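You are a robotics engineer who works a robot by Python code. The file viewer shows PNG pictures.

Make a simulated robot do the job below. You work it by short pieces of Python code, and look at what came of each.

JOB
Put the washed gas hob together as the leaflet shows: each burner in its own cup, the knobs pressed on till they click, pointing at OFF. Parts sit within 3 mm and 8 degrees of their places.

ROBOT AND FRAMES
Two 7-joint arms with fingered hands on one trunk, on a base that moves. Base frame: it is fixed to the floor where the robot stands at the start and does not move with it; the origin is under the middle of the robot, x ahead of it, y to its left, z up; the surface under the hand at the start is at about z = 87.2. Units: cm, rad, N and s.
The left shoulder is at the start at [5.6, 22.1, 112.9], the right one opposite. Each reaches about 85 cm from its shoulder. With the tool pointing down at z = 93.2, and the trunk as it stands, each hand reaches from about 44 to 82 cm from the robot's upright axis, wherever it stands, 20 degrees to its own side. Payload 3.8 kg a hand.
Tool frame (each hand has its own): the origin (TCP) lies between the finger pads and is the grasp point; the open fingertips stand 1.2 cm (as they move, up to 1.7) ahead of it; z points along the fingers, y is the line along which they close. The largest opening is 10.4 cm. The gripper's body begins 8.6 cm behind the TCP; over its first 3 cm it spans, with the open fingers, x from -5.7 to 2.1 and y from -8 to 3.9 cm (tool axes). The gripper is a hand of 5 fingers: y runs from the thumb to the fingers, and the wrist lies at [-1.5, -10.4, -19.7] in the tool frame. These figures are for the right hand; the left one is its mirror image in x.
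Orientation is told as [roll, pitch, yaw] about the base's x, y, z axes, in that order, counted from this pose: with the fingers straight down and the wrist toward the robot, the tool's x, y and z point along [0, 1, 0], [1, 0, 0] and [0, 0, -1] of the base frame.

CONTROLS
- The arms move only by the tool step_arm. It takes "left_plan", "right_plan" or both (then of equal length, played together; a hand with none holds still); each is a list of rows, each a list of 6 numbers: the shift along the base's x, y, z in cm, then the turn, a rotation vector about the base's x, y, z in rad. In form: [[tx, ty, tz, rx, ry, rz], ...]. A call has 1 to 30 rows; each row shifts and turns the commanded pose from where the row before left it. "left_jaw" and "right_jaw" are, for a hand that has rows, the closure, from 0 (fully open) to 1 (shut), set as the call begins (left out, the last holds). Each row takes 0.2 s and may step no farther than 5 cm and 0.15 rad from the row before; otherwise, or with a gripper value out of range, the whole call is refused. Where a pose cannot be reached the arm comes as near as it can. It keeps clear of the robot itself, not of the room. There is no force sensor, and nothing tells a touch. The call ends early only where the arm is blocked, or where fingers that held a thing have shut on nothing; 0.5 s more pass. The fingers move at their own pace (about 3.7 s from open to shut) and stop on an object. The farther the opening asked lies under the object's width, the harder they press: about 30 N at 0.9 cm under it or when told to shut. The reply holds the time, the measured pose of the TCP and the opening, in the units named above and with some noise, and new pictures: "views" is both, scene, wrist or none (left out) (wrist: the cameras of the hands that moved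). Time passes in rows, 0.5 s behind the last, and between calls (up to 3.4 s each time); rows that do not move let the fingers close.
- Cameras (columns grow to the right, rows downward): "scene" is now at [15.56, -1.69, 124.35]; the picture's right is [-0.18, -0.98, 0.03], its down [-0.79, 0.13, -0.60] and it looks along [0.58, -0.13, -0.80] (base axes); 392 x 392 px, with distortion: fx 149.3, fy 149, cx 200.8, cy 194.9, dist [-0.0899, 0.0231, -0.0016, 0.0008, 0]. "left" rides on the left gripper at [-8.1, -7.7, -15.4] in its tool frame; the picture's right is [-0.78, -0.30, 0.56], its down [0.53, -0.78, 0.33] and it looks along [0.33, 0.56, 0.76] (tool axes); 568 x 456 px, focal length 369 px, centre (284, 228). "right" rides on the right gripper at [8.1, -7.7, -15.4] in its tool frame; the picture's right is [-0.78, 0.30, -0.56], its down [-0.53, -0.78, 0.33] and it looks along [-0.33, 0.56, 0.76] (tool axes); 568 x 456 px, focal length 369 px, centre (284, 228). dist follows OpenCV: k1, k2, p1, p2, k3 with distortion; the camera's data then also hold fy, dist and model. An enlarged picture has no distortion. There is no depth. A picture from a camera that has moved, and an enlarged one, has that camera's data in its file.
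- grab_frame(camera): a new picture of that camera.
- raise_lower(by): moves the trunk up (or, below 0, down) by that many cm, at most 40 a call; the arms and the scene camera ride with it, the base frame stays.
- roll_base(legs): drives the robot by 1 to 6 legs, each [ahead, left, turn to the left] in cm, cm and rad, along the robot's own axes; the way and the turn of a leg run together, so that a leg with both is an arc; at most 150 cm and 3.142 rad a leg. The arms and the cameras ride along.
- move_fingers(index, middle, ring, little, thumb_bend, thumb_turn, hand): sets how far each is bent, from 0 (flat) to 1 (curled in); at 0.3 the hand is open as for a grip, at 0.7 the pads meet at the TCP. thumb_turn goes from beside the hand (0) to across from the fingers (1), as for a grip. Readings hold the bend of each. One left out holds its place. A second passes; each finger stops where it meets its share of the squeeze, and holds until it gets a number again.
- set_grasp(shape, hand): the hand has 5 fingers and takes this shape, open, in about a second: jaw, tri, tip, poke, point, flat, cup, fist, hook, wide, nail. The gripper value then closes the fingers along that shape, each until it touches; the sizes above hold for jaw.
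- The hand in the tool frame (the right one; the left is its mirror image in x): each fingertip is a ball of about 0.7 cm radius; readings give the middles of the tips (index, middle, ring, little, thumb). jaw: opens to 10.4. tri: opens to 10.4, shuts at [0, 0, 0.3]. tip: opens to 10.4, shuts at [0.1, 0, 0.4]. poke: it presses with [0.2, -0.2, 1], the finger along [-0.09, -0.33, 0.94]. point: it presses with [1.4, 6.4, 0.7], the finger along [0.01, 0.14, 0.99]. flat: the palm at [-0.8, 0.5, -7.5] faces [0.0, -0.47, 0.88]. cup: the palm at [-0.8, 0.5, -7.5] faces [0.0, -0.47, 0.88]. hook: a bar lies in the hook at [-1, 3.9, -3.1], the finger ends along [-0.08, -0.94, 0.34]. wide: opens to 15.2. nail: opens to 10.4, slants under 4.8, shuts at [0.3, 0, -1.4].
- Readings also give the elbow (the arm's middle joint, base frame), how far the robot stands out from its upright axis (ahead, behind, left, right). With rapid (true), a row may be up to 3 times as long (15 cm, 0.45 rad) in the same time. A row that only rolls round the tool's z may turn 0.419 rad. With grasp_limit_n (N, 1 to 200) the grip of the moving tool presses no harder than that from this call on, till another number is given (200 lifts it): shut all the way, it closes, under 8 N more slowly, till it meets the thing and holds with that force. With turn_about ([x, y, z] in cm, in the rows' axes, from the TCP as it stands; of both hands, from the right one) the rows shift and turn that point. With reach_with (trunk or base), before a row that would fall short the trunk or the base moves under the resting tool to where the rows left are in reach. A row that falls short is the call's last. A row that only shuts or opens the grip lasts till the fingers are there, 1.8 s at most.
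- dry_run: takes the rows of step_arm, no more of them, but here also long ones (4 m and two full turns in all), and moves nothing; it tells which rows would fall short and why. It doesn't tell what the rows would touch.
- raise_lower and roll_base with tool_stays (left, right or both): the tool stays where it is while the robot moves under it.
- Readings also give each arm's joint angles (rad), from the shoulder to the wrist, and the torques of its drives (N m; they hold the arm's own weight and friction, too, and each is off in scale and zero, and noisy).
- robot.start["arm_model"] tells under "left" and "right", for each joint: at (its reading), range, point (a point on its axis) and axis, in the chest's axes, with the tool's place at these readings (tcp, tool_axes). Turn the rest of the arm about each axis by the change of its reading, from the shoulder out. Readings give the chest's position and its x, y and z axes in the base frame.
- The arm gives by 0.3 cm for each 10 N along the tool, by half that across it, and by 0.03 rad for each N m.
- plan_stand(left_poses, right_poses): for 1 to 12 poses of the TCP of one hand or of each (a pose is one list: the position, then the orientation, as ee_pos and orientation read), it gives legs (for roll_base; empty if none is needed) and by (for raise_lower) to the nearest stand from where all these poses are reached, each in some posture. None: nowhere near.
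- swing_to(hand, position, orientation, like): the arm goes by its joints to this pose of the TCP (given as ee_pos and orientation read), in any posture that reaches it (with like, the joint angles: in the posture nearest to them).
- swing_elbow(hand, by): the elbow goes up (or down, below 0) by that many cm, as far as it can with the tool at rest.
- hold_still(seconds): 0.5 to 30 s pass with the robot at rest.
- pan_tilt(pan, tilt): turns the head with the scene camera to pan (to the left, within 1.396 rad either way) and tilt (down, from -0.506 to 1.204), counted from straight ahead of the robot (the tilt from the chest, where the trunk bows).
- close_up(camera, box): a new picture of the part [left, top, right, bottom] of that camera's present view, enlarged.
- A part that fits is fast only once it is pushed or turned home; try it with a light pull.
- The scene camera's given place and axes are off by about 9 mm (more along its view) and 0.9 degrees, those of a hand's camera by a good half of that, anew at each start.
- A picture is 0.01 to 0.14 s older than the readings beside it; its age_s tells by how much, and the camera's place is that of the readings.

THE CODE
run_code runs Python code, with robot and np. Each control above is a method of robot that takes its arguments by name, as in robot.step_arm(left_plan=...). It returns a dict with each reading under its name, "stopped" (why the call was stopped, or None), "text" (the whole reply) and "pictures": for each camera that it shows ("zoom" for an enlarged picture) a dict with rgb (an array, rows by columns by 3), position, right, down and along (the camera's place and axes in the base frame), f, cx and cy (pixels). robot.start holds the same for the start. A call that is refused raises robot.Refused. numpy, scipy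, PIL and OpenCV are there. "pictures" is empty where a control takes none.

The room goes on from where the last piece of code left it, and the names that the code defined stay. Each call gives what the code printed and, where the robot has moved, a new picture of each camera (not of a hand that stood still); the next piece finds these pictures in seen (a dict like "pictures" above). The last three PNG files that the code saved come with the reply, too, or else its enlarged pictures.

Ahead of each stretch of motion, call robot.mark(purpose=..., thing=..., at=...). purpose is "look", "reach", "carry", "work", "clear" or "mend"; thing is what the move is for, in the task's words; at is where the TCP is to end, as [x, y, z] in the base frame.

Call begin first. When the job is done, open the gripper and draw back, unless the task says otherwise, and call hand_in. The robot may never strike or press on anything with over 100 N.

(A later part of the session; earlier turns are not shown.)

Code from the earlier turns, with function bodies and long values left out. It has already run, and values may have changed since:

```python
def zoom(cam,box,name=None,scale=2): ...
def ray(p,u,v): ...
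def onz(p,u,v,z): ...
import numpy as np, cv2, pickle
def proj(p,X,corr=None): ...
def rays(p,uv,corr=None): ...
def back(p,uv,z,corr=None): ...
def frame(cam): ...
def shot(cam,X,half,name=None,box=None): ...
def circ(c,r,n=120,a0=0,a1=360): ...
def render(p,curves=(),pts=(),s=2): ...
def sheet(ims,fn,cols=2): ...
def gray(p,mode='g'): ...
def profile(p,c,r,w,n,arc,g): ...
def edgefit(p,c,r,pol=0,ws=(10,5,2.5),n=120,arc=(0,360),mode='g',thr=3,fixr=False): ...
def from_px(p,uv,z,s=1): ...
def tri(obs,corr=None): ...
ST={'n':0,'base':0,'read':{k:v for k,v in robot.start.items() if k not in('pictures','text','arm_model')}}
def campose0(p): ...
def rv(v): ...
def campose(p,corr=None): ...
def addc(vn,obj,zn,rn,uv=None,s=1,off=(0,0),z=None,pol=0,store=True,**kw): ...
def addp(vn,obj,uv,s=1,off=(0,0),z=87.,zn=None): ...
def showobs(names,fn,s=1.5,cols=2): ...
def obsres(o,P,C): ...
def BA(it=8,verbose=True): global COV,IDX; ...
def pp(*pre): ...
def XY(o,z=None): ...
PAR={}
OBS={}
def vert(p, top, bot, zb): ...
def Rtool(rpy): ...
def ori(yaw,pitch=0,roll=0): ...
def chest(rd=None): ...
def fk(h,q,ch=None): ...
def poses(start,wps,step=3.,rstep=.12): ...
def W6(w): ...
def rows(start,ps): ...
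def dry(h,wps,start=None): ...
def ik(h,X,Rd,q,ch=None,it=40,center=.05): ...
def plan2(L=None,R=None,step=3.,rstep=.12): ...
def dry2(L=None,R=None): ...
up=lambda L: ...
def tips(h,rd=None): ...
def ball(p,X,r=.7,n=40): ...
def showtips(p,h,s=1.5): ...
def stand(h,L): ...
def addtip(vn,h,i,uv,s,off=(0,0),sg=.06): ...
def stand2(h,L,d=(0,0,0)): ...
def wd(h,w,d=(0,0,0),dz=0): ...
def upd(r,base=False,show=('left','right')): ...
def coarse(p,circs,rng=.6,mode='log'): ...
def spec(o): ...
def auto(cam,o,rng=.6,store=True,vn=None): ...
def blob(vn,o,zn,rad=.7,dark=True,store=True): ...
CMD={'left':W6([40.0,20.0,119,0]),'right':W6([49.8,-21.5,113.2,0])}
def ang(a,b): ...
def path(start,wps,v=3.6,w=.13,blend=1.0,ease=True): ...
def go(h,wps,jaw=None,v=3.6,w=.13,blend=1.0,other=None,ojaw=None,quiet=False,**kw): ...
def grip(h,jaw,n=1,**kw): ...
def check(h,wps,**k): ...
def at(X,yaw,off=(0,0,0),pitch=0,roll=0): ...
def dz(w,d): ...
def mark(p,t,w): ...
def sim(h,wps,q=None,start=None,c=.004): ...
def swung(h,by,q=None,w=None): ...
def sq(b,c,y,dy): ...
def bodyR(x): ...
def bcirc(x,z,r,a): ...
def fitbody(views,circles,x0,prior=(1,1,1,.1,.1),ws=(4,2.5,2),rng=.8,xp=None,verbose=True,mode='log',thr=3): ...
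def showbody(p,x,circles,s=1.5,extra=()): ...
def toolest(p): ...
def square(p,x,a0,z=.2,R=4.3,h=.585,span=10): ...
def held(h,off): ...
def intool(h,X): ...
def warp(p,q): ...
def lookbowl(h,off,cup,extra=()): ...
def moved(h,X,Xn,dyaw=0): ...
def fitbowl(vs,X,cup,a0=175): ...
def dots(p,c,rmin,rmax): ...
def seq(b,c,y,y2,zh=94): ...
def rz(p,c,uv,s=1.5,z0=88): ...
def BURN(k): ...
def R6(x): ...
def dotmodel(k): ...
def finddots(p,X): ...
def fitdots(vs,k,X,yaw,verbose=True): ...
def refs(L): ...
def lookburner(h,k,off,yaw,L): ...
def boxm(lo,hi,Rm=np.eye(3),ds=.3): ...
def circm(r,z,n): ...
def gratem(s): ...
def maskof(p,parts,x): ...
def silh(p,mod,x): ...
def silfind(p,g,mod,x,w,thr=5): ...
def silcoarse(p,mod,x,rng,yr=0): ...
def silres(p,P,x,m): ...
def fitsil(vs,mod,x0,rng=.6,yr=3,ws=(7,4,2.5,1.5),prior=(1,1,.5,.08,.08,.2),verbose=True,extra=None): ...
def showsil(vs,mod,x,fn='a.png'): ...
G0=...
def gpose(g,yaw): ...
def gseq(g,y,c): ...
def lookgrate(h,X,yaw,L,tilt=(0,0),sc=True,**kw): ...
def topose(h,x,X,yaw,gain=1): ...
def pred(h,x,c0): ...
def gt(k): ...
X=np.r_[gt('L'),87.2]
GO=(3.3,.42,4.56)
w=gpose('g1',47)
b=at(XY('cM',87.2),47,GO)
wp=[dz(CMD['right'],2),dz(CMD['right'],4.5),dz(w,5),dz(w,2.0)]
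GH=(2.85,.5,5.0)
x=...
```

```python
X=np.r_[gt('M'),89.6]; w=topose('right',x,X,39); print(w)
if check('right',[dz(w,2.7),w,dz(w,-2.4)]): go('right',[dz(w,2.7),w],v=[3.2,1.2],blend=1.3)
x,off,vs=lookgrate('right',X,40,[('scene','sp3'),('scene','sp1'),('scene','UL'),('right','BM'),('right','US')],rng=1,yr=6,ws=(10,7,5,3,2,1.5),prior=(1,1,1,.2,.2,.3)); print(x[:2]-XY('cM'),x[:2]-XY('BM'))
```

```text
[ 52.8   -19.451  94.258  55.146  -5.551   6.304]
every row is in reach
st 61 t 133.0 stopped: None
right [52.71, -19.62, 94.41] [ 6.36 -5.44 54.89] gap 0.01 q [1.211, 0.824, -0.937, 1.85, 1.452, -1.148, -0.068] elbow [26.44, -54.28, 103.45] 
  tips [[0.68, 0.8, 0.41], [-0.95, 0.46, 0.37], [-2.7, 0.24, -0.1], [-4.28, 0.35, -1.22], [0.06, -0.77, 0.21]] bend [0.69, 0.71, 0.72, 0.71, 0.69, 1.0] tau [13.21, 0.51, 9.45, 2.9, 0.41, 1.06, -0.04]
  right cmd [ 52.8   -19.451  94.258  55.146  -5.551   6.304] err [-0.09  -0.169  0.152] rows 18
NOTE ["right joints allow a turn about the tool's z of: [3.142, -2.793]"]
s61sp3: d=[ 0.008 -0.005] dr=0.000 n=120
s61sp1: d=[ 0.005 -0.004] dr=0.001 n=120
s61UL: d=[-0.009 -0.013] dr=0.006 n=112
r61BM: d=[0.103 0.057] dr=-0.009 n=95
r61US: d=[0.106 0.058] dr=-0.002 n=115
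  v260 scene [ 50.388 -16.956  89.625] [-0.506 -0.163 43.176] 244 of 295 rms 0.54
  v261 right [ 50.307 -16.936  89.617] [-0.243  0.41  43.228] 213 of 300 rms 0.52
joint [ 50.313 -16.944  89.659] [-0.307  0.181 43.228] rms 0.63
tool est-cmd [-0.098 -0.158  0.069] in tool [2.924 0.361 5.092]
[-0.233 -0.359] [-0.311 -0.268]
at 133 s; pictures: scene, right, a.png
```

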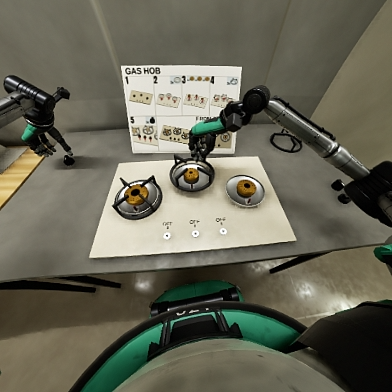

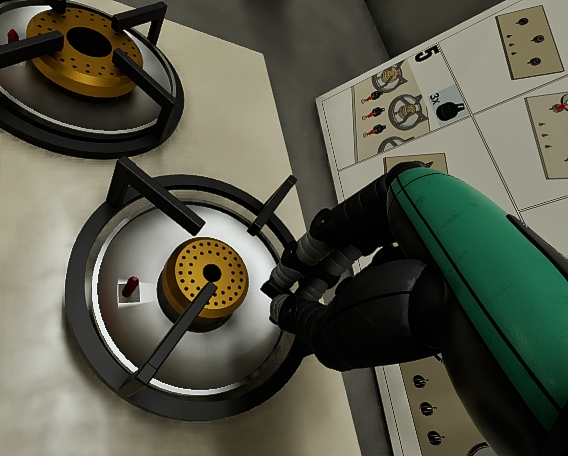

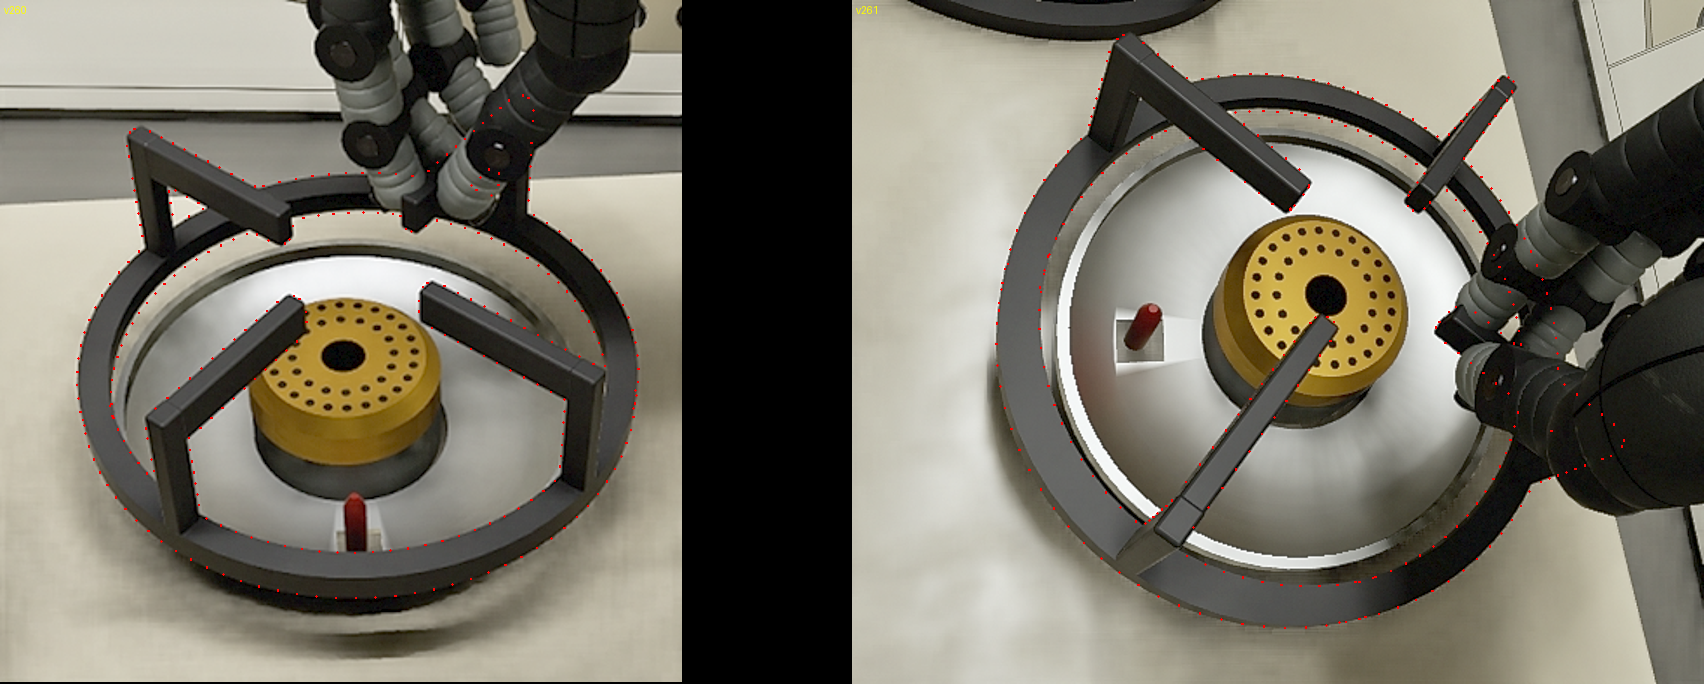

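```python
X=np.r_[gt('M'),88.85]; w=topose('right',x,X,40); print(w)
go('right',[w],v=.5,w=.04,blend=.5)
x,off,vs=lookgrate('right',X,40,[('scene','sp3'),('scene','sp1'),('right','UL'),('right','US')],rng=.5,yr=3,prior=(1,1,1,.2,.2,.3)); print(x[:2]-XY('cM'),x[:2]-XY('BM'))
```

```text
[ 52.911 -19.297  93.444  51.916  -5.906   6.332]
st 62 t 134.0 stopped: None
right [52.81, -19.42, 93.43] [ 6.36 -5.61 52.08] gap 0.01 q [1.192, 0.833, -0.946, 1.874, 1.396, -1.117, 0.0] elbow [25.73, -53.93, 103.16] 
  tips [[0.55, 0.74, 0.44], [-0.95, 0.46, 0.37], [-2.78, 0.23, -0.13], [-4.28, 0.35, -1.22], [0.04, -0.78, 0.28]] bend [0.68, 0.71, 0.72, 0.71, 0.69, 1.0] tau [13.15, 0.0, 9.53, 1.92, 0.21, 1.18, -0.06]
  right cmd [ 52.911 -19.297  93.444  51.916  -5.906   6.332] err [-0.101 -0.123 -0.014] rows 3
NOTE ["right joints allow a turn about the tool's z of: [2.967, -2.793]"]
s62sp3: d=[0.003 0.003] dr=0.000 n=120
s62sp1: d=[0.001 0.005] dr=0.001 n=120
r62UL: d=[-0.027  0.17 ] dr=0.007 n=120
r62US: d=[0.001 0.076] dr=0.003 n=119
  v267 scene [ 50.599 -16.638  88.779] [-0.047 -0.097 40.341] 241 of 301 rms 0.46
  v268 right [ 50.534 -16.645  88.859] [-0.221 -0.069 40.307] 206 of 304 rms 0.57
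joint [ 50.541 -16.637  88.842] [-0.141 -0.077 40.318] rms 0.53
tool est-cmd [-0.175 -0.125  0.146] in tool [2.893 0.362 5.159]
[-0.006 -0.051] [-0.083  0.04 ]
at 134 s; pictures: scene, right, a.png
```

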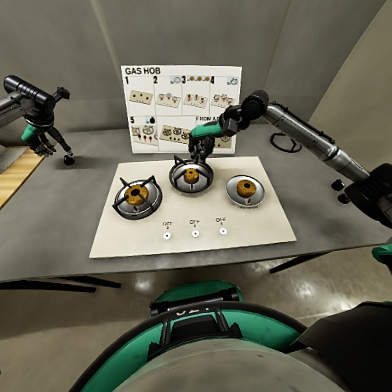

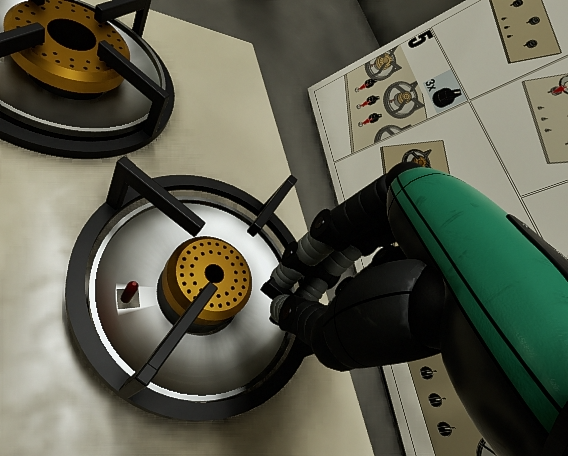

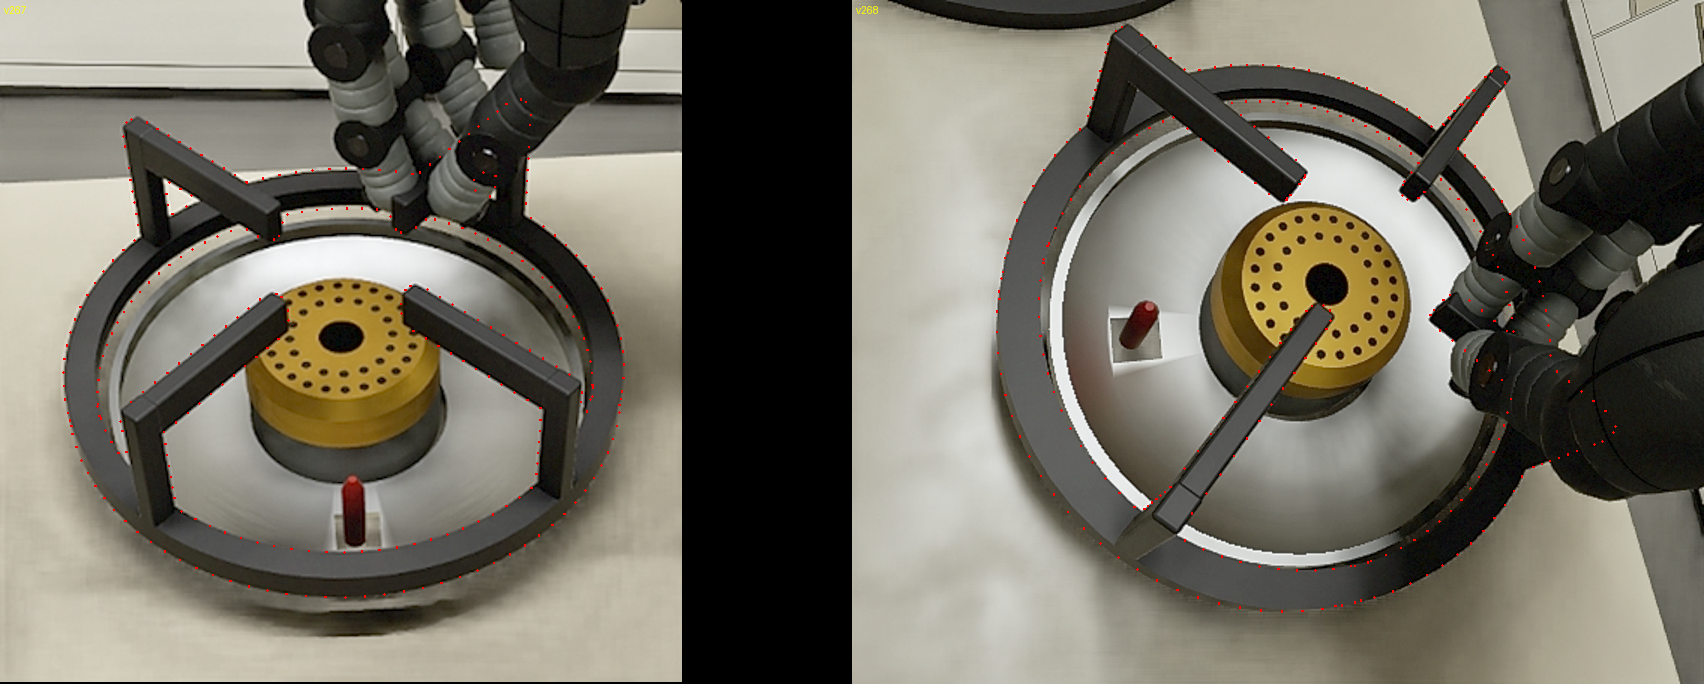

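```python
X=np.r_[gt('M'),87.2]
go('right',[CMD['right']+[.06,.04,87.17-x[2],0,0,0]],v=.7,blend=.5)
L=[('scene','sp3'),('scene','sp1'),('right','UL'),('right','US')]
x,off,vs=lookgrate('right',X,40,L,rng=.5,yr=3,prior=(1,1,1,.2,.2,.3)); print(x[:2]-XY('cM'),x[:2]-XY('BM'))
if x[2]<87.36 and np.linalg.norm(x[:2]-XY('cM'))<.17:
    mark('clear','second pan support',dz(CMD['right'],4))
    grip('right',1-2.8/10.4,1)
    x,off,vs=lookgrate('right',X,40,L,rng=.5,yr=6,prior=(1,1,1,.2,.2,.3)); print(x[:2]-XY('cM'),x[:2]-XY('BM'))
```

```text
st 63 t 135.0 stopped: None
right [52.96, -19.45, 91.87] [ 6.36 -5.73 52.08] gap 0.01 q [1.162, 0.834, -0.956, 1.868, 1.379, -1.087, -0.017] elbow [25.81, -54.06, 102.57] 
  tips [[0.65, 0.81, 0.54], [-0.95, 0.46, 0.37], [-2.78, 0.23, -0.13], [-4.28, 0.35, -1.22], [0.04, -0.78, 0.28]] bend [0.69, 0.71, 0.72, 0.71, 0.69, 1.0] tau [11.77, -0.01, 8.23, 3.46, 0.3, 1.05, -0.06]
  right cmd [ 52.971 -19.257  91.772  51.916  -5.906   6.332] err [-0.011 -0.193  0.098] rows 4
NOTE ["right joints allow a turn about the tool's z of: [2.967, -2.793]"]
s63sp3: d=[ 0.    -0.004] dr=-0.000 n=120
s63sp1: d=[-0.003 -0.002] dr=0.001 n=120
r63UL: d=[-0.02 -0.04] dr=-0.003 n=85
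r63US: d=[-0.074 -0.006] dr=-0.002 n=120
  v273 scene [ 50.755 -16.757  87.158] [ 0.067  0.08  40.572] 214 of 300 rms 0.38
  v274 right [ 50.696 -16.751  87.214] [-0.055  0.015 40.53 ] 190 of 300 rms 0.47
joint [ 50.697 -16.751  87.217] [-0.031  0.09  40.544] rms 0.46
tool est-cmd [-0.064 -0.244  0.167] in tool [2.889 0.315 5.128]
[ 0.151 -0.164] [ 0.075 -0.073]
at 135 s; pictures: scene, right, a.png
```

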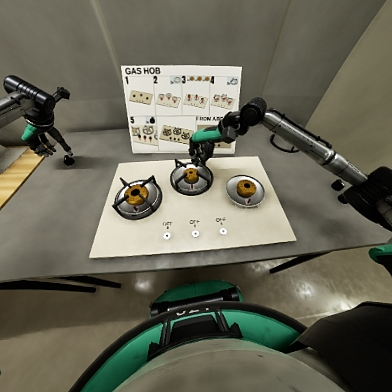

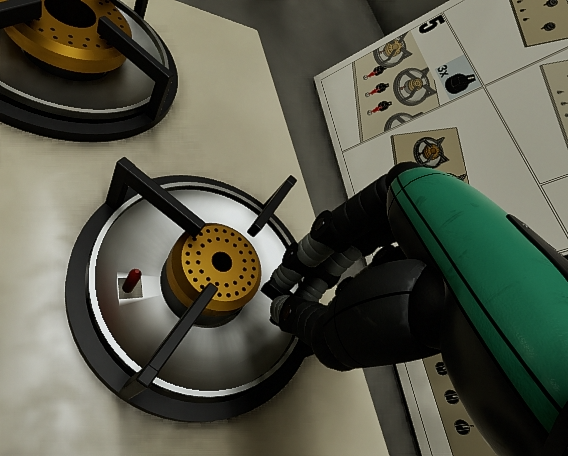

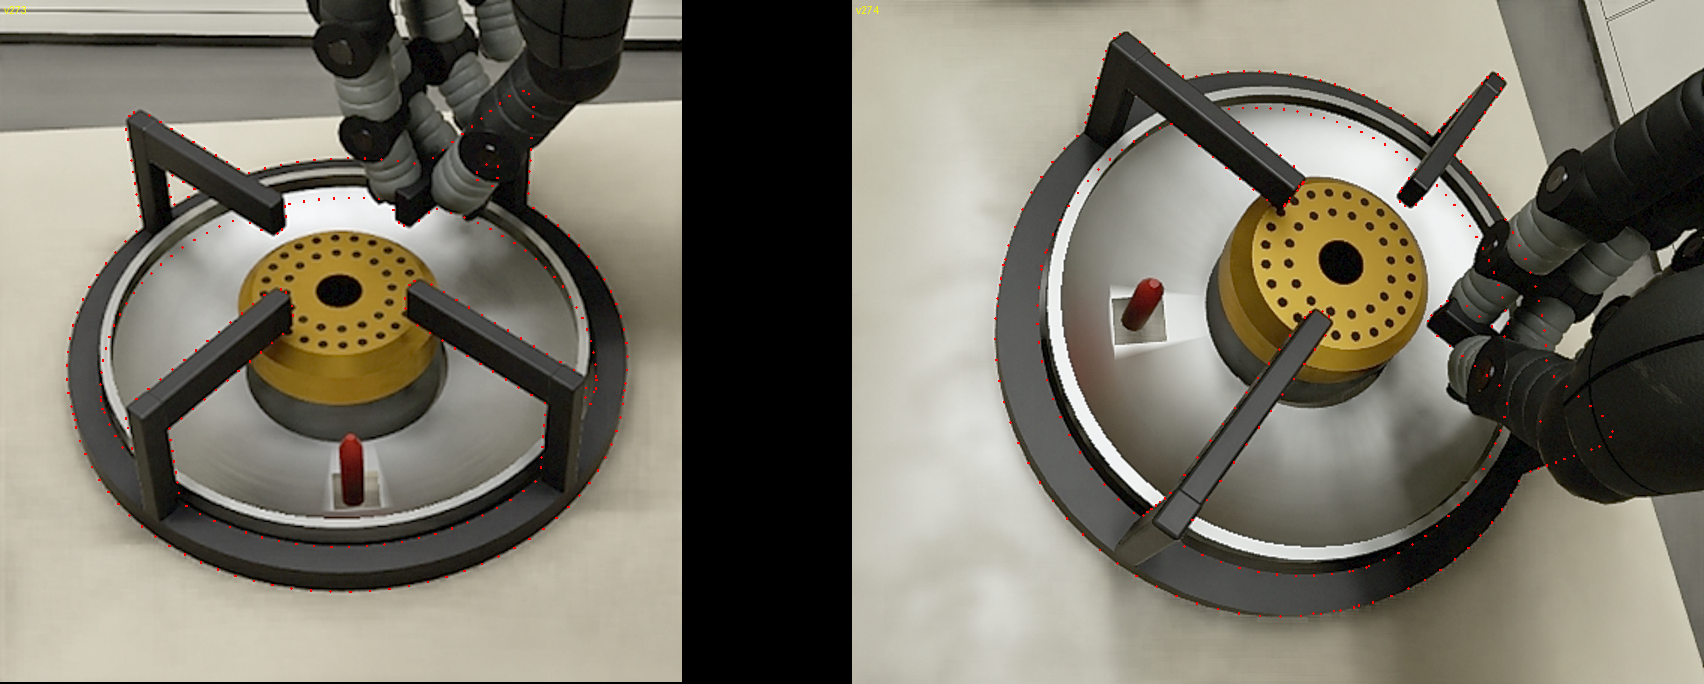

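```python
go('right',[CMD['right']+[-.19,.21,.02,0,0,0]],v=.2,blend=.3)
x,off,vs=lookgrate('right',X,40,L,rng=.5,yr=3,prior=(1,1,1,.2,.2,.3)); print(x[:2]-XY('cM'),x[:2]-XY('BM'))
if x[2]<87.36 and np.linalg.norm(x[:2]-XY('cM'))<.16:
    mark('clear','second pan support',dz(CMD['right'],4))
    grip('right',1-2.8/10.4,1)
    x,off,vs=lookgrate('right',X,40,L,rng=.5,yr=6,prior=(1,1,1,.2,.2,.3)); print(x[:2]-XY('cM'),x[:2]-XY('BM'))
```

```text
st 64 t 136.0 stopped: None
right [52.74, -19.28, 92.01] [ 6.36 -5.61 52.08] gap 0.01 q [1.161, 0.833, -0.958, 1.874, 1.374, -1.087, -0.007] elbow [25.81, -54.06, 102.57] 
  tips [[0.65, 0.81, 0.54], [-0.95, 0.46, 0.37], [-2.78, 0.23, -0.13], [-4.28, 0.35, -1.22], [0.04, -0.78, 0.28]] bend [0.69, 0.71, 0.72, 0.71, 0.69, 1.0] tau [12.13, 0.59, 8.89, 2.99, 0.25, 1.02, -0.05]
  right cmd [ 52.781 -19.047  91.792  51.916  -5.906   6.332] err [-0.041 -0.233  0.218] rows 3
NOTE ["right joints allow a turn about the tool's z of: [2.967, -2.793]"]
s64sp3: d=[ 0.003 -0.003] dr=-0.000 n=120
s64sp1: d=[-0.    -0.006] dr=-0.000 n=120
r64UL: d=[-0.044  0.064] dr=0.001 n=99
r64US: d=[-0.038  0.049] dr=-0.000 n=120
  v279 scene [ 50.493 -16.498  87.161] [ 0.035  0.083 40.731] 222 of 301 rms 0.43
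  v280 right [ 50.438 -16.487  87.202] [-0.066  0.147 40.782] 211 of 300 rms 0.48
joint [ 50.439 -16.492  87.211] [-0.034  0.134 40.756] rms 0.48
tool est-cmd [-0.121 -0.176  0.132] in tool [2.875 0.306 5.123]
[-0.106  0.095] [-0.182  0.186]
st 65 t 137.6 stopped: None
right [52.7, -19.26, 91.98] [ 6.42 -5.79 51.97] gap 2.6 q [1.159, 0.833, -0.956, 1.874, 1.374, -1.087, -0.007] elbow [25.38, -54.08, 102.76] 
  tips [[0.63, 2.12, 0.47], [-1.08, 2.08, 0.4], [-2.75, 2.26, -0.07], [-4.15, 2.31, -1.2], [-0.04, -2.22, 0.24]] bend [0.59, 0.59, 0.59, 0.6, 0.6, 1.0] tau [11.97, 0.77, 8.51, 2.62, 0.03, 0.82, -0.1]
  err [-0.081 -0.213  0.188]
s65sp3: d=[ 0.003 -0.006] dr=-0.000 n=120
s65sp1: d=[-0.    -0.005] dr=0.001 n=120
r65UL: d=[-0.042  0.046] dr=0.001 n=103
r65US: d=[-0.038  0.035] dr=-0.000 n=120
  v285 scene [ 50.493 -16.498  87.16 ] [ 0.024  0.054 40.73 ] 225 of 301 rms 0.39
  v286 right [ 50.436 -16.484  87.198] [-0.032  0.119 40.768] 217 of 303 rms 0.48
joint [ 50.436 -16.49   87.212] [-0.024  0.107 40.75 ] rms 0.47
tool est-cmd [-0.16  -0.149  0.098] in tool [2.826 0.308 5.09 ]
[-0.108  0.097] [-0.185  0.188]
at 138 s; pictures: scene, right, a.png
```

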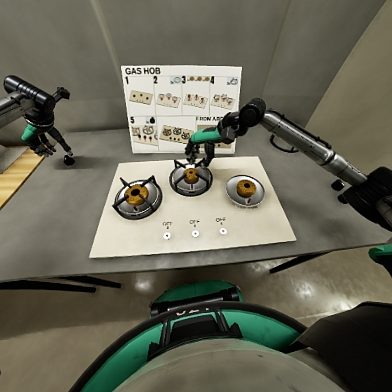

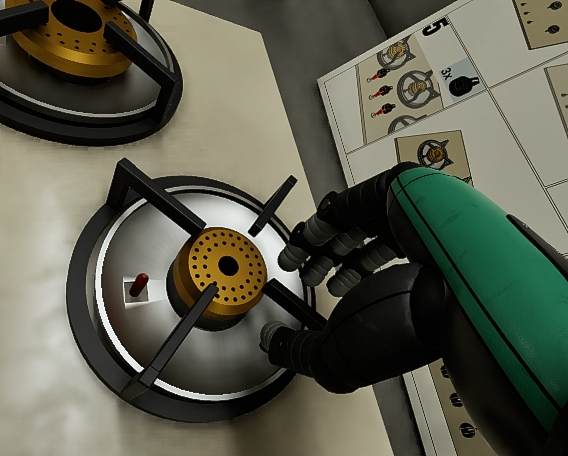

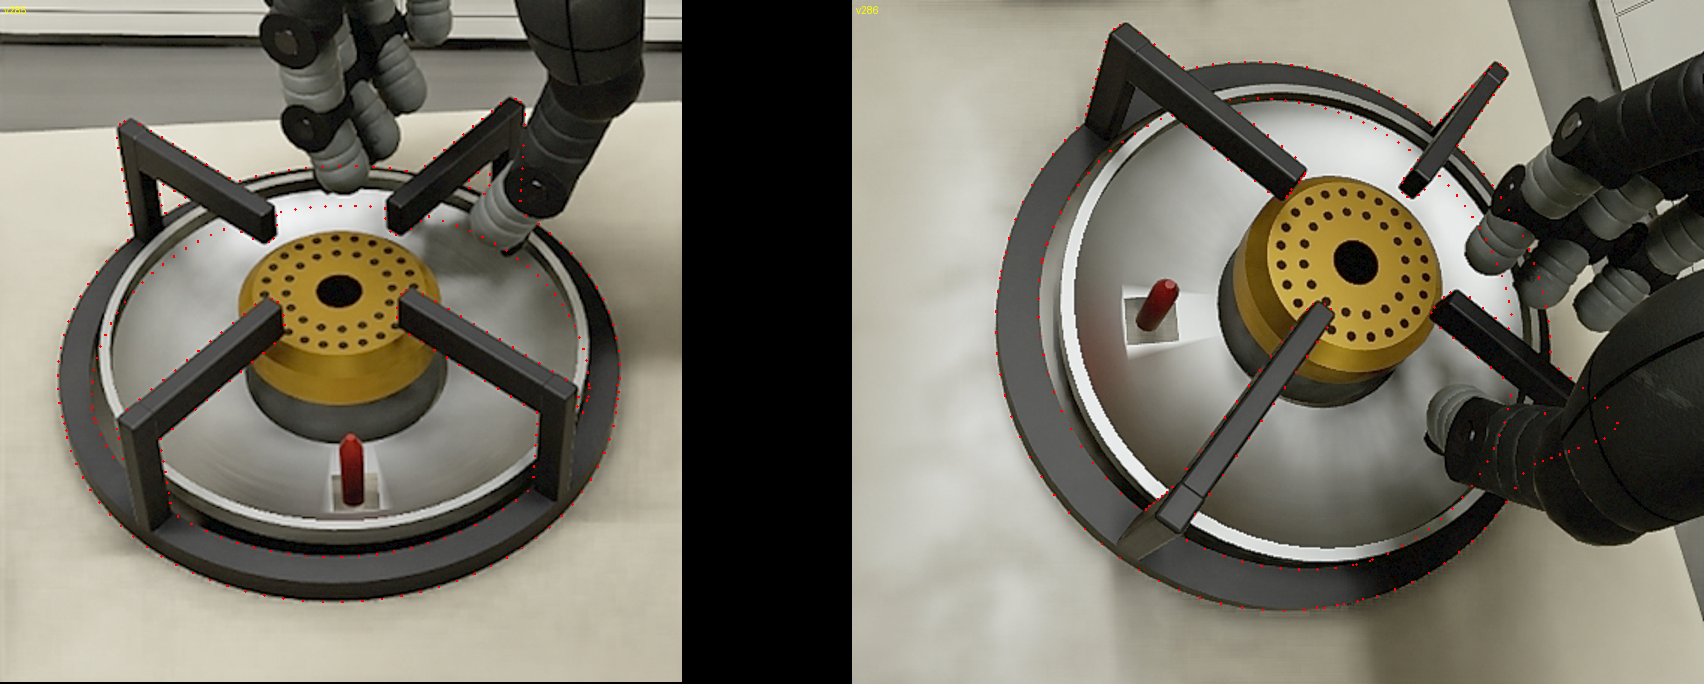

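```python
auto('scene','BM',store=False); auto('right','BM',store=False)
GO=(3.33,0,4.56)
w=gpose('g3',-12); b=at(XY('cR',87.2),48,GO)
wp=[dz(CMD['right'],2),dz(CMD['right'],4.5),[56,-44,96.2,20],dz(w,4.8),dz(w,2.0)]
mark('reach','last pan support (grate)',w)
if check('right',wp+[w,dz(w,7),dz(b,6),b]): go('right',wp,v=[1.4,2.5,3.8,3.8,1.6])
x,off,vs=lookgrate('right',G0['g3'][:3],78,[('scene','UM'),('scene','BR'),('scene','sp1')],prior=(1,1,.1,.003,.003,.2))
```

```text
s65BM: d=[-0.039  0.031] dr=-0.003 n=90
r65BM: d=[-0.049  0.025] dr=-0.002 n=92
every row is in reach
st 66 t 141.9 stopped: None
right [66.39, -66.84, 92.69] [  0.06   0.11 -11.86] gap 2.59 q [1.365, 0.956, -0.838, 0.862, 1.131, -1.103, -0.005] elbow [24.35, -56.85, 107.92] 
  tips [[0.63, 2.12, 0.47], [-1.08, 2.08, 0.4], [-2.69, 2.18, 0.05], [-4.15, 2.31, -1.2], [-0.04, -2.22, 0.24]] bend [0.59, 0.59, 0.59, 0.6, 0.6, 1.0] tau [12.85, 3.27, 6.04, 3.66, -0.2, 0.88, -0.08]
  right cmd [ 66.581 -66.753  92.58  -12.      0.      0.   ] err [-0.191 -0.087  0.11 ] rows 20
NOTE ["right joints allow a turn about the tool's z of: [1.222, -0.349]"]
s66UM: d=[-0.     0.001] dr=0.000 n=120
s66BR: d=[-0.004  0.001] dr=0.006 n=120
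s66sp1: d=[0.001 0.   ] dr=0.000 n=120
  v293 scene [ 67.172 -63.403  86.041] [ 0.055  0.033 77.857] 252 of 275 rms 0.36
  v294 right [ 67.133 -63.637  86.118] [ 0.151  0.022 77.937] 234 of 309 rms 0.41
joint [ 67.212 -63.607  85.96 ] [-0.132  0.061 77.848] rms 1.89
tool est-cmd [-0.239 -0.187  0.188] in tool [3.417 0.195 6.819]
at 142 s; pictures: scene, right, a.png
```

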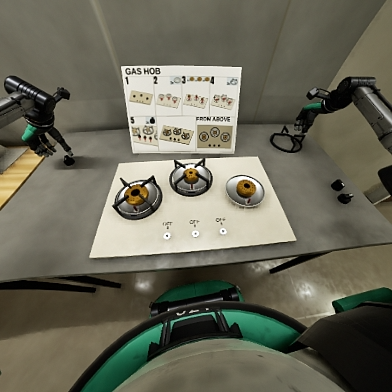

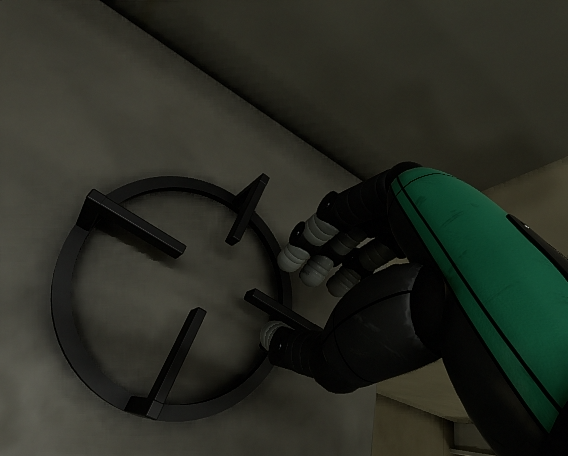

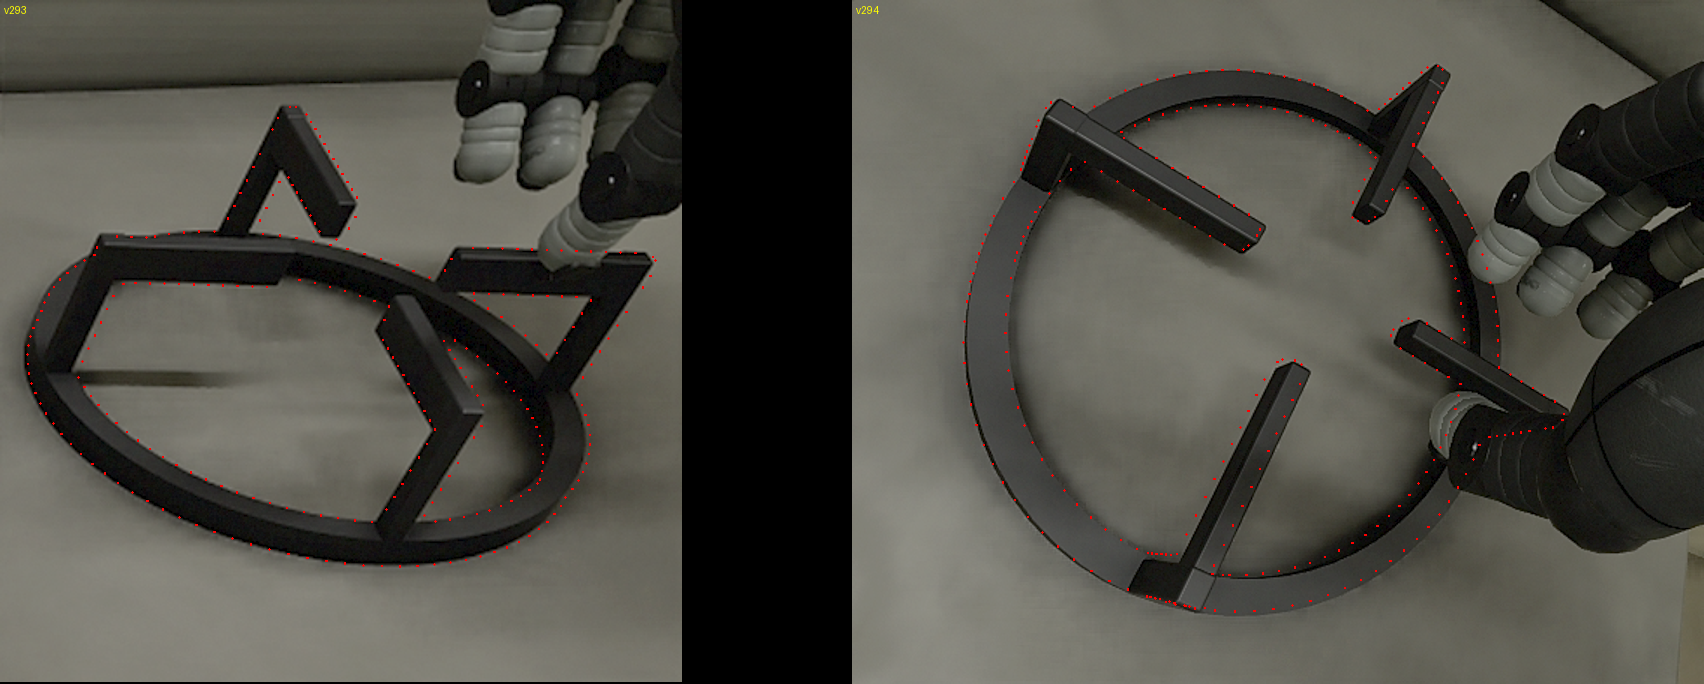

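```python
def retire(o):
    n=f"old{ST['n']}{o}"
    for k in 'xy': PAR[n+'.'+k]=PAR[o+'.'+k]
    for key in [k for k in OBS if k[1]==o]:
        v=OBS.pop(key); OBS[(key[0],n,key[2])]=(v[0],v[1],[n+'.x',n+'.y']+v[2][2:],v[3])
retire('BM')
go('right',[w+[.08,.04,-.05,0,0,0]],v=1.3,blend=.6,quiet=True)
grip('right',1,1,grasp_limit_n=40)
mark('carry','last pan support to the right burner',b)
go('right',[CMD['right']+[0,0,2.5,0,-1,2.5],CMD['right']+[-1,1,6.5,2,-3,6]],v=[.8,1.4],blend=.8)
x,off,vs=lookgrate('right',held('right',GH),-19,[('scene','UM'),('scene','sp1')],rng=1,yr=9,ws=(12,8,5,5,3,2,1.5),prior=(1,1,1,.2,.2,.3))
```

```text
st 67 t 142.8 stopped: None
  right cmd [ 66.661 -66.713  90.53  -12.      0.      0.   ] err [-0.081 -0.117  0.15 ] rows 3
NOTE ["right joints allow a turn about the tool's z of: [1.222, -0.349]"]
st 68 t 144.1 stopped: None
right [66.69, -66.79, 90.5] [ -0.06   0.11 -11.75] gap 0.13 q [1.33, 0.942, -0.834, 0.843, 1.133, -1.061, -0.014] elbow [24.67, -56.3, 107.57] 
  tips [[0.49, 0.62, 0.41], [-1.02, 0.65, 0.29], [-2.73, 0.42, 0.08], [-4.26, 0.36, -1.22], [0.05, -0.91, 0.22]] bend [0.7, 0.71, 0.7, 0.71, 0.68, 1.0] tau [13.73, 2.78, 6.61, 3.56, -0.1, 1.01, -0.11]
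  err [ 0.029 -0.077 -0.03 ]
st 69 t 146.2 stopped: None
right [65.77, -65.92, 97.08] [ 5.67 -2.86 -9.74] gap 0.01 q [1.379, 1.035, -0.803, 0.955, 1.26, -1.133, -0.014] elbow [22.94, -58.1, 109.18] 
  tips [[0.53, 0.68, 0.52], [-1.2, 0.44, 0.32], [-2.74, 0.17, -0.01], [-4.26, 0.36, -1.22], [0.23, -0.89, 0.18]] bend [0.68, 0.71, 0.72, 0.72, 0.69, 1.0] tau [14.02, 2.14, 7.91, 3.73, 0.31, 1.14, -0.1]
  right cmd [ 65.661 -65.713  97.03  -10.     -3.      6.   ] err [ 0.109 -0.207  0.05 ] rows 8
NOTE ["right joints allow a turn about the tool's z of: [1.396, -0.524]"]
s69UM: d=[0.01 0.  ] dr=0.000 n=120
s69sp1: d=[0.01  0.004] dr=0.001 n=120
  v298 scene [ 66.851 -62.669  92.486] [  0.824   4.165 -23.071] 259 of 287 rms 0.39
  v299 right [ 66.655 -62.84   92.6  ] [  0.928   4.273 -23.152] 238 of 300 rms 0.5
joint [ 66.723 -62.828  92.49 ] [  0.871   4.186 -22.99 ] rms 2.28
tool est-cmd [-0.09  -0.309  0.201] in tool [2.846 0.344 5.077]
at 146 s; pictures: scene, right, a.png
```

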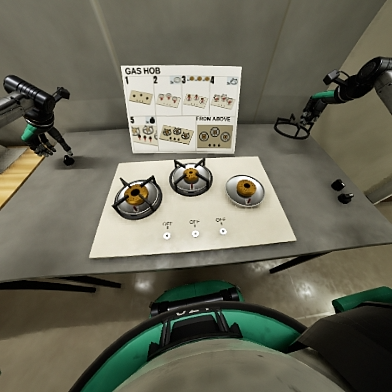

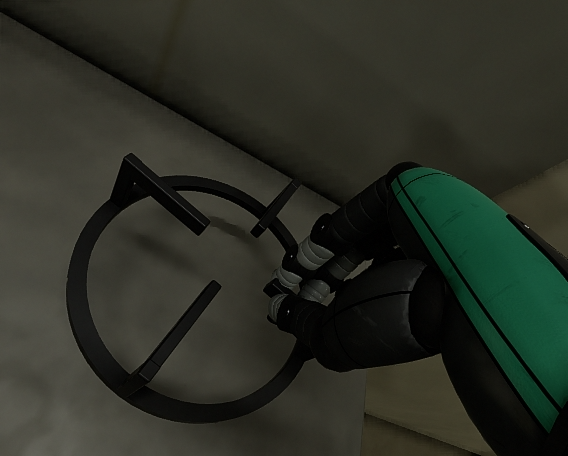

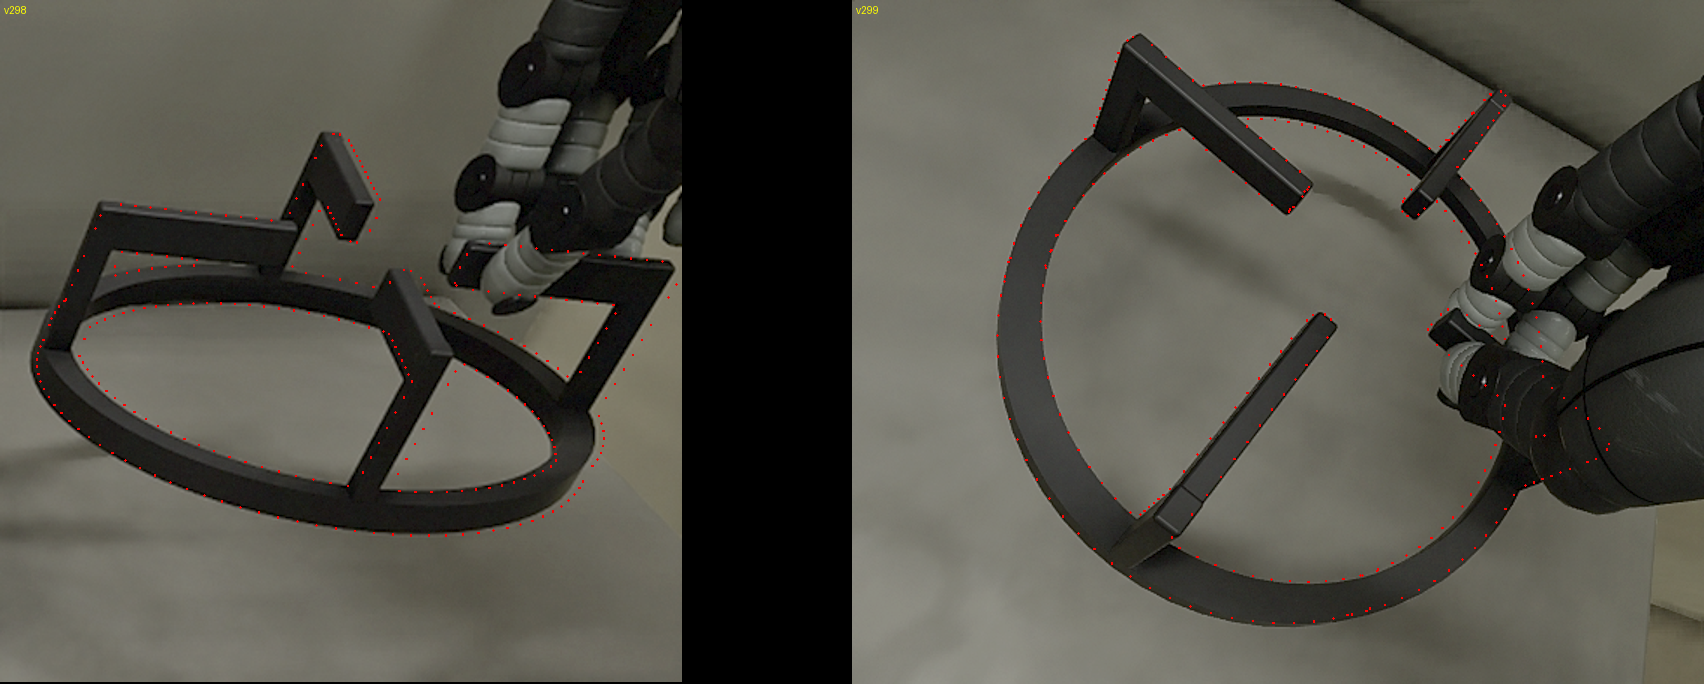

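```python
x[:3]=[66.8,-62.7,92.5]
X=np.r_[gt('R'),89.3]; w=topose('right',x,X,38.5); print(w)
if check('right',[dz(w,3),w,dz(w,-2.1)]): go('right',[dz(w,3),w],v=[3.0,1.2],w=.09,blend=1.3)
L=[('scene','sp3'),('scene','sp1'),('scene','US'),('right','UM'),('right','US')]
x,off,vs=lookgrate('right',X,40,L,rng=1,yr=6,ws=(10,7,5,3,2,1.5),prior=(1,1,1,.2,.2,.3)); print(x[:2]-XY('cR'),x[:2]-XY('BR'))
```

```text
[ 43.956 -35.537  93.78   51.502  -7.273   5.868]
every row is in reach
st 70 t 150.2 stopped: None
right [43.81, -35.62, 93.87] [ 5.44 -7.22 51.62] gap 0.01 q [0.866, 1.576, -0.731, 2.155, 1.958, -0.855, -0.45] elbow [9.59, -63.38, 112.83] 
  tips [[0.53, 0.68, 0.52], [-1.0, 0.49, 0.32], [-2.74, -0.01, 0.01], [-4.26, 0.36, -1.22], [0.1, -0.81, 0.25]] bend [0.68, 0.71, 0.71, 0.72, 0.69, 1.0] tau [7.2, 5.07, 9.08, -0.36, 0.84, 1.05, -0.05]
  right cmd [ 43.956 -35.537  93.78   51.502  -7.273   5.868] err [-0.146 -0.083  0.09 ] rows 18
NOTE ["right joints allow a turn about the tool's z of: [2.967, -2.967]"]
s70sp3: d=[0.002 0.002] dr=-0.000 n=120
s70sp1: d=[-0.     0.001] dr=0.000 n=120
s70US: d=[0.001 0.001] dr=0.002 n=120
r70UM: d=[-0.09  -0.113] dr=-0.007 n=106
r70US: d=[-0.128 -0.212] dr=-0.002 n=94
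  v302 scene [ 41.606 -33.069  89.39 ] [ 0.404  0.433 40.407] 221 of 297 rms 0.4
  v303 right [ 41.582 -33.044  89.406] [ 0.213  0.505 40.446] 204 of 301 rms 0.49
joint [ 41.58  -33.047  89.42 ] [ 0.312  0.463 40.422] rms 0.48
tool est-cmd [-0.202 -0.157  0.192] in tool [2.884 0.143 4.911]
[-0.475 -0.149] [-0.504 -0.259]
at 150 s; pictures: scene, right, a.png
```

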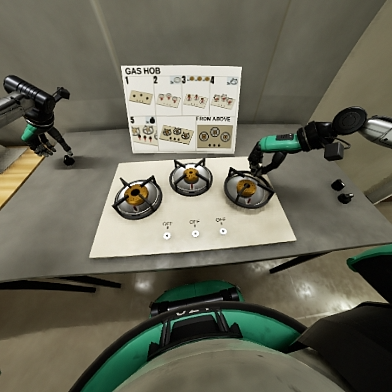

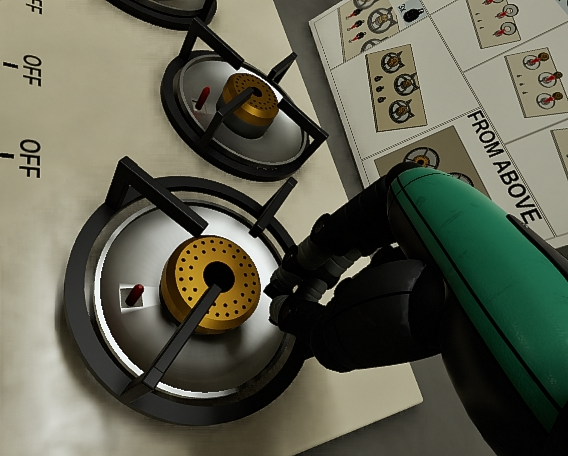

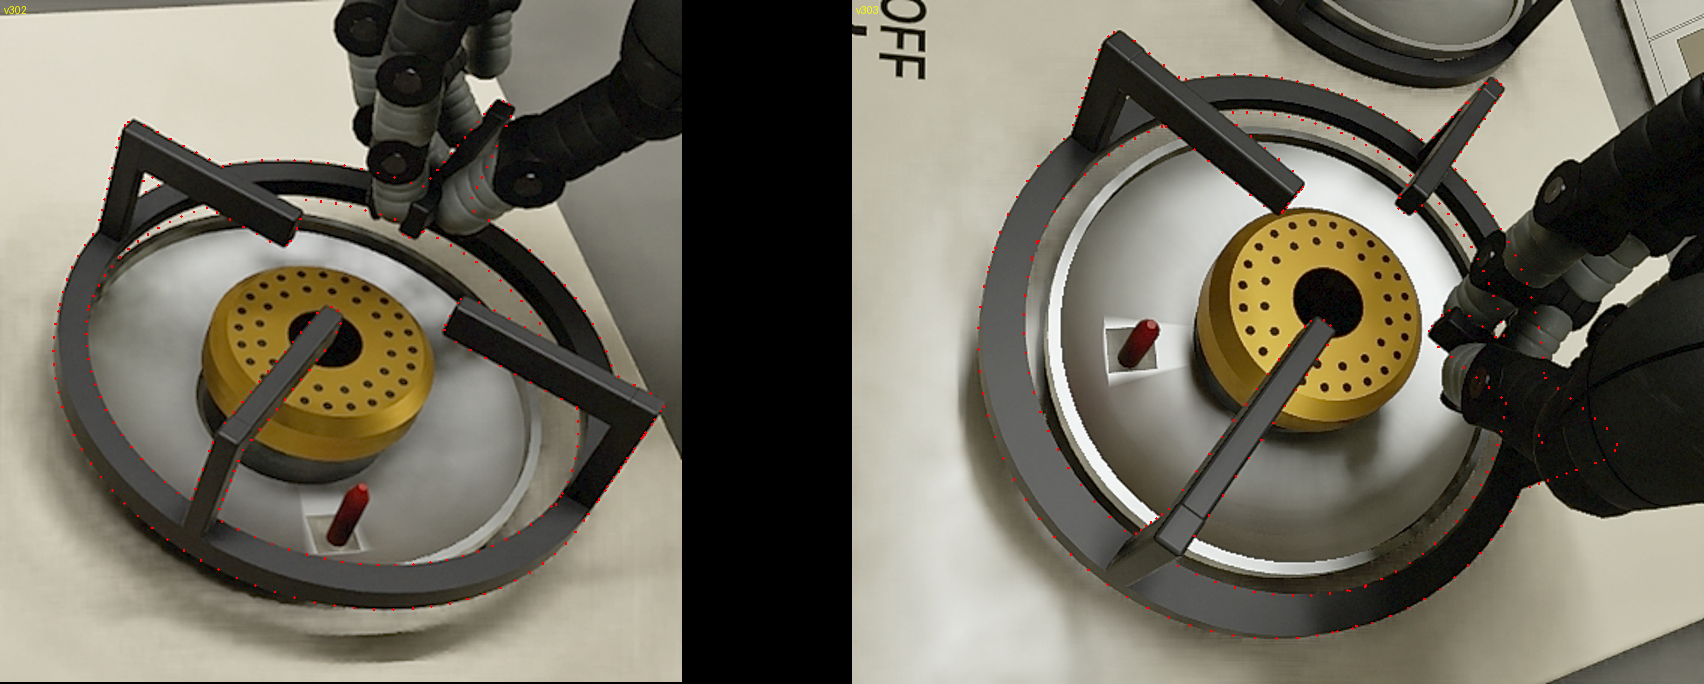

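```python
X=np.r_[gt('R'),88.85]; w=topose('right',x,X-[.05,0,0],40); print(w)
go('right',[w],v=.5,w=.04,blend=.5)
x,off,vs=lookgrate('right',X,40,L,rng=.5,yr=3,prior=(1,1,1,.2,.2,.3)); print(x[:2]-XY('cR'),x[:2]-XY('BR'))
d=gt('R')-x[:2]
if np.linalg.norm(d)<.15:
    X=np.r_[gt('R'),87.2]
    go('right',[CMD['right']+[*(d*.7),87.19-x[2],0,0,0]],v=.7,blend=.5)
    x,off,vs=lookgrate('right',X,40,L,rng=.5,yr=3,prior=(1,1,1,.2,.2,.3)); print(x[:2]-XY('cR'),x[:2]-XY('BR'))
```

```text
[ 44.342 -35.327  93.243  51.151  -7.318   5.307]
st 71 t 151.1 stopped: None
right [44.22, -35.57, 93.39] [ 5.39 -7.16 51.28] gap 0.01 q [0.86, 1.557, -0.737, 2.15, 1.923, -0.848, -0.429] elbow [9.87, -63.26, 112.27] 
  tips [[0.53, 0.68, 0.52], [-1.16, 0.49, 0.36], [-2.74, 0.22, -0.03], [-4.26, 0.36, -1.22], [-0.03, -0.71, 0.19]] bend [0.68, 0.71, 0.71, 0.72, 0.69, 1.0] tau [7.73, 4.33, 9.31, -0.41, 0.56, 0.97, -0.05]
  right cmd [ 44.342 -35.327  93.243  51.151  -7.318   5.307] err [-0.122 -0.243  0.147] rows 3
NOTE ["right joints allow a turn about the tool's z of: [2.793, -2.967]"]
s71sp3: d=[ 0.003 -0.001] dr=0.000 n=120
s71sp1: d=[ 0.001 -0.002] dr=0.000 n=120
s71US: d=[ 0.001 -0.003] dr=0.002 n=120
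r71UM: d=[ 0.035 -0.059] dr=-0.000 n=105
r71US: d=[ 0.056 -0.026] dr=0.003 n=93
  v309 scene [ 42.028 -32.894  88.827] [ 0.315  0.071 40.206] 239 of 300 rms 0.4
  v310 right [ 42.001 -32.886  88.852] [-0.061  0.216 40.222] 189 of 299 rms 0.49
joint [ 42.005 -32.883  88.852] [ 0.133  0.104 40.205] rms 0.48
tool est-cmd [-0.229 -0.186  0.184] in tool [2.838 0.14  4.92 ]
[-0.051  0.016] [-0.08  -0.094]
st 72 t 152.2 stopped: None
right [44.23, -35.51, 91.84] [ 5.39 -7.22 51.28] gap 0.01 q [0.834, 1.548, -0.757, 2.145, 1.902, -0.813, -0.445] elbow [9.86, -63.47, 111.92] 
  tips [[0.69, 0.78, 0.56], [-1.12, 0.55, 0.48], [-2.82, 0.28, 0.08], [-4.26, 0.36, -1.22], [-0.03, -0.71, 0.19]] bend [0.69, 0.7, 0.71, 0.72, 0.69, 1.0] tau [7.12, 4.37, 8.47, 0.22, 0.49, 0.92, -0.07]
  right cmd [ 44.388 -35.299  91.581  51.151  -7.318   5.307] err [-0.158 -0.211  0.259] rows 4
NOTE ["right joints allow a turn about the tool's z of: [2.793, -2.967]"]
s72sp3: d=[0.002 0.002] dr=-0.000 n=120
s72sp1: d=[-0.001  0.002] dr=-0.000 n=120
s72US: d=[0.002 0.002] dr=0.002 n=120
r72UM: d=[-0.036 -0.02 ] dr=-0.008 n=120
r72US: d=[-0.102 -0.08 ] dr=-0.000 n=85
  v316 scene [ 41.968 -32.983  87.205] [ 0.034  0.094 43.265] 206 of 297 rms 0.42
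  v317 right [ 41.991 -32.956  87.171] [ 0.012  0.019 43.359] 192 of 296 rms 0.43
joint [ 41.979 -32.973  87.202] [ 0.02  -0.006 43.316] rms 0.51
tool est-cmd [-0.127 -0.143  0.172] in tool [ 2.881 -0.096  4.869]
[-0.078 -0.074] [-0.107 -0.184]
at 152 s; pictures: scene, right, a.png
```

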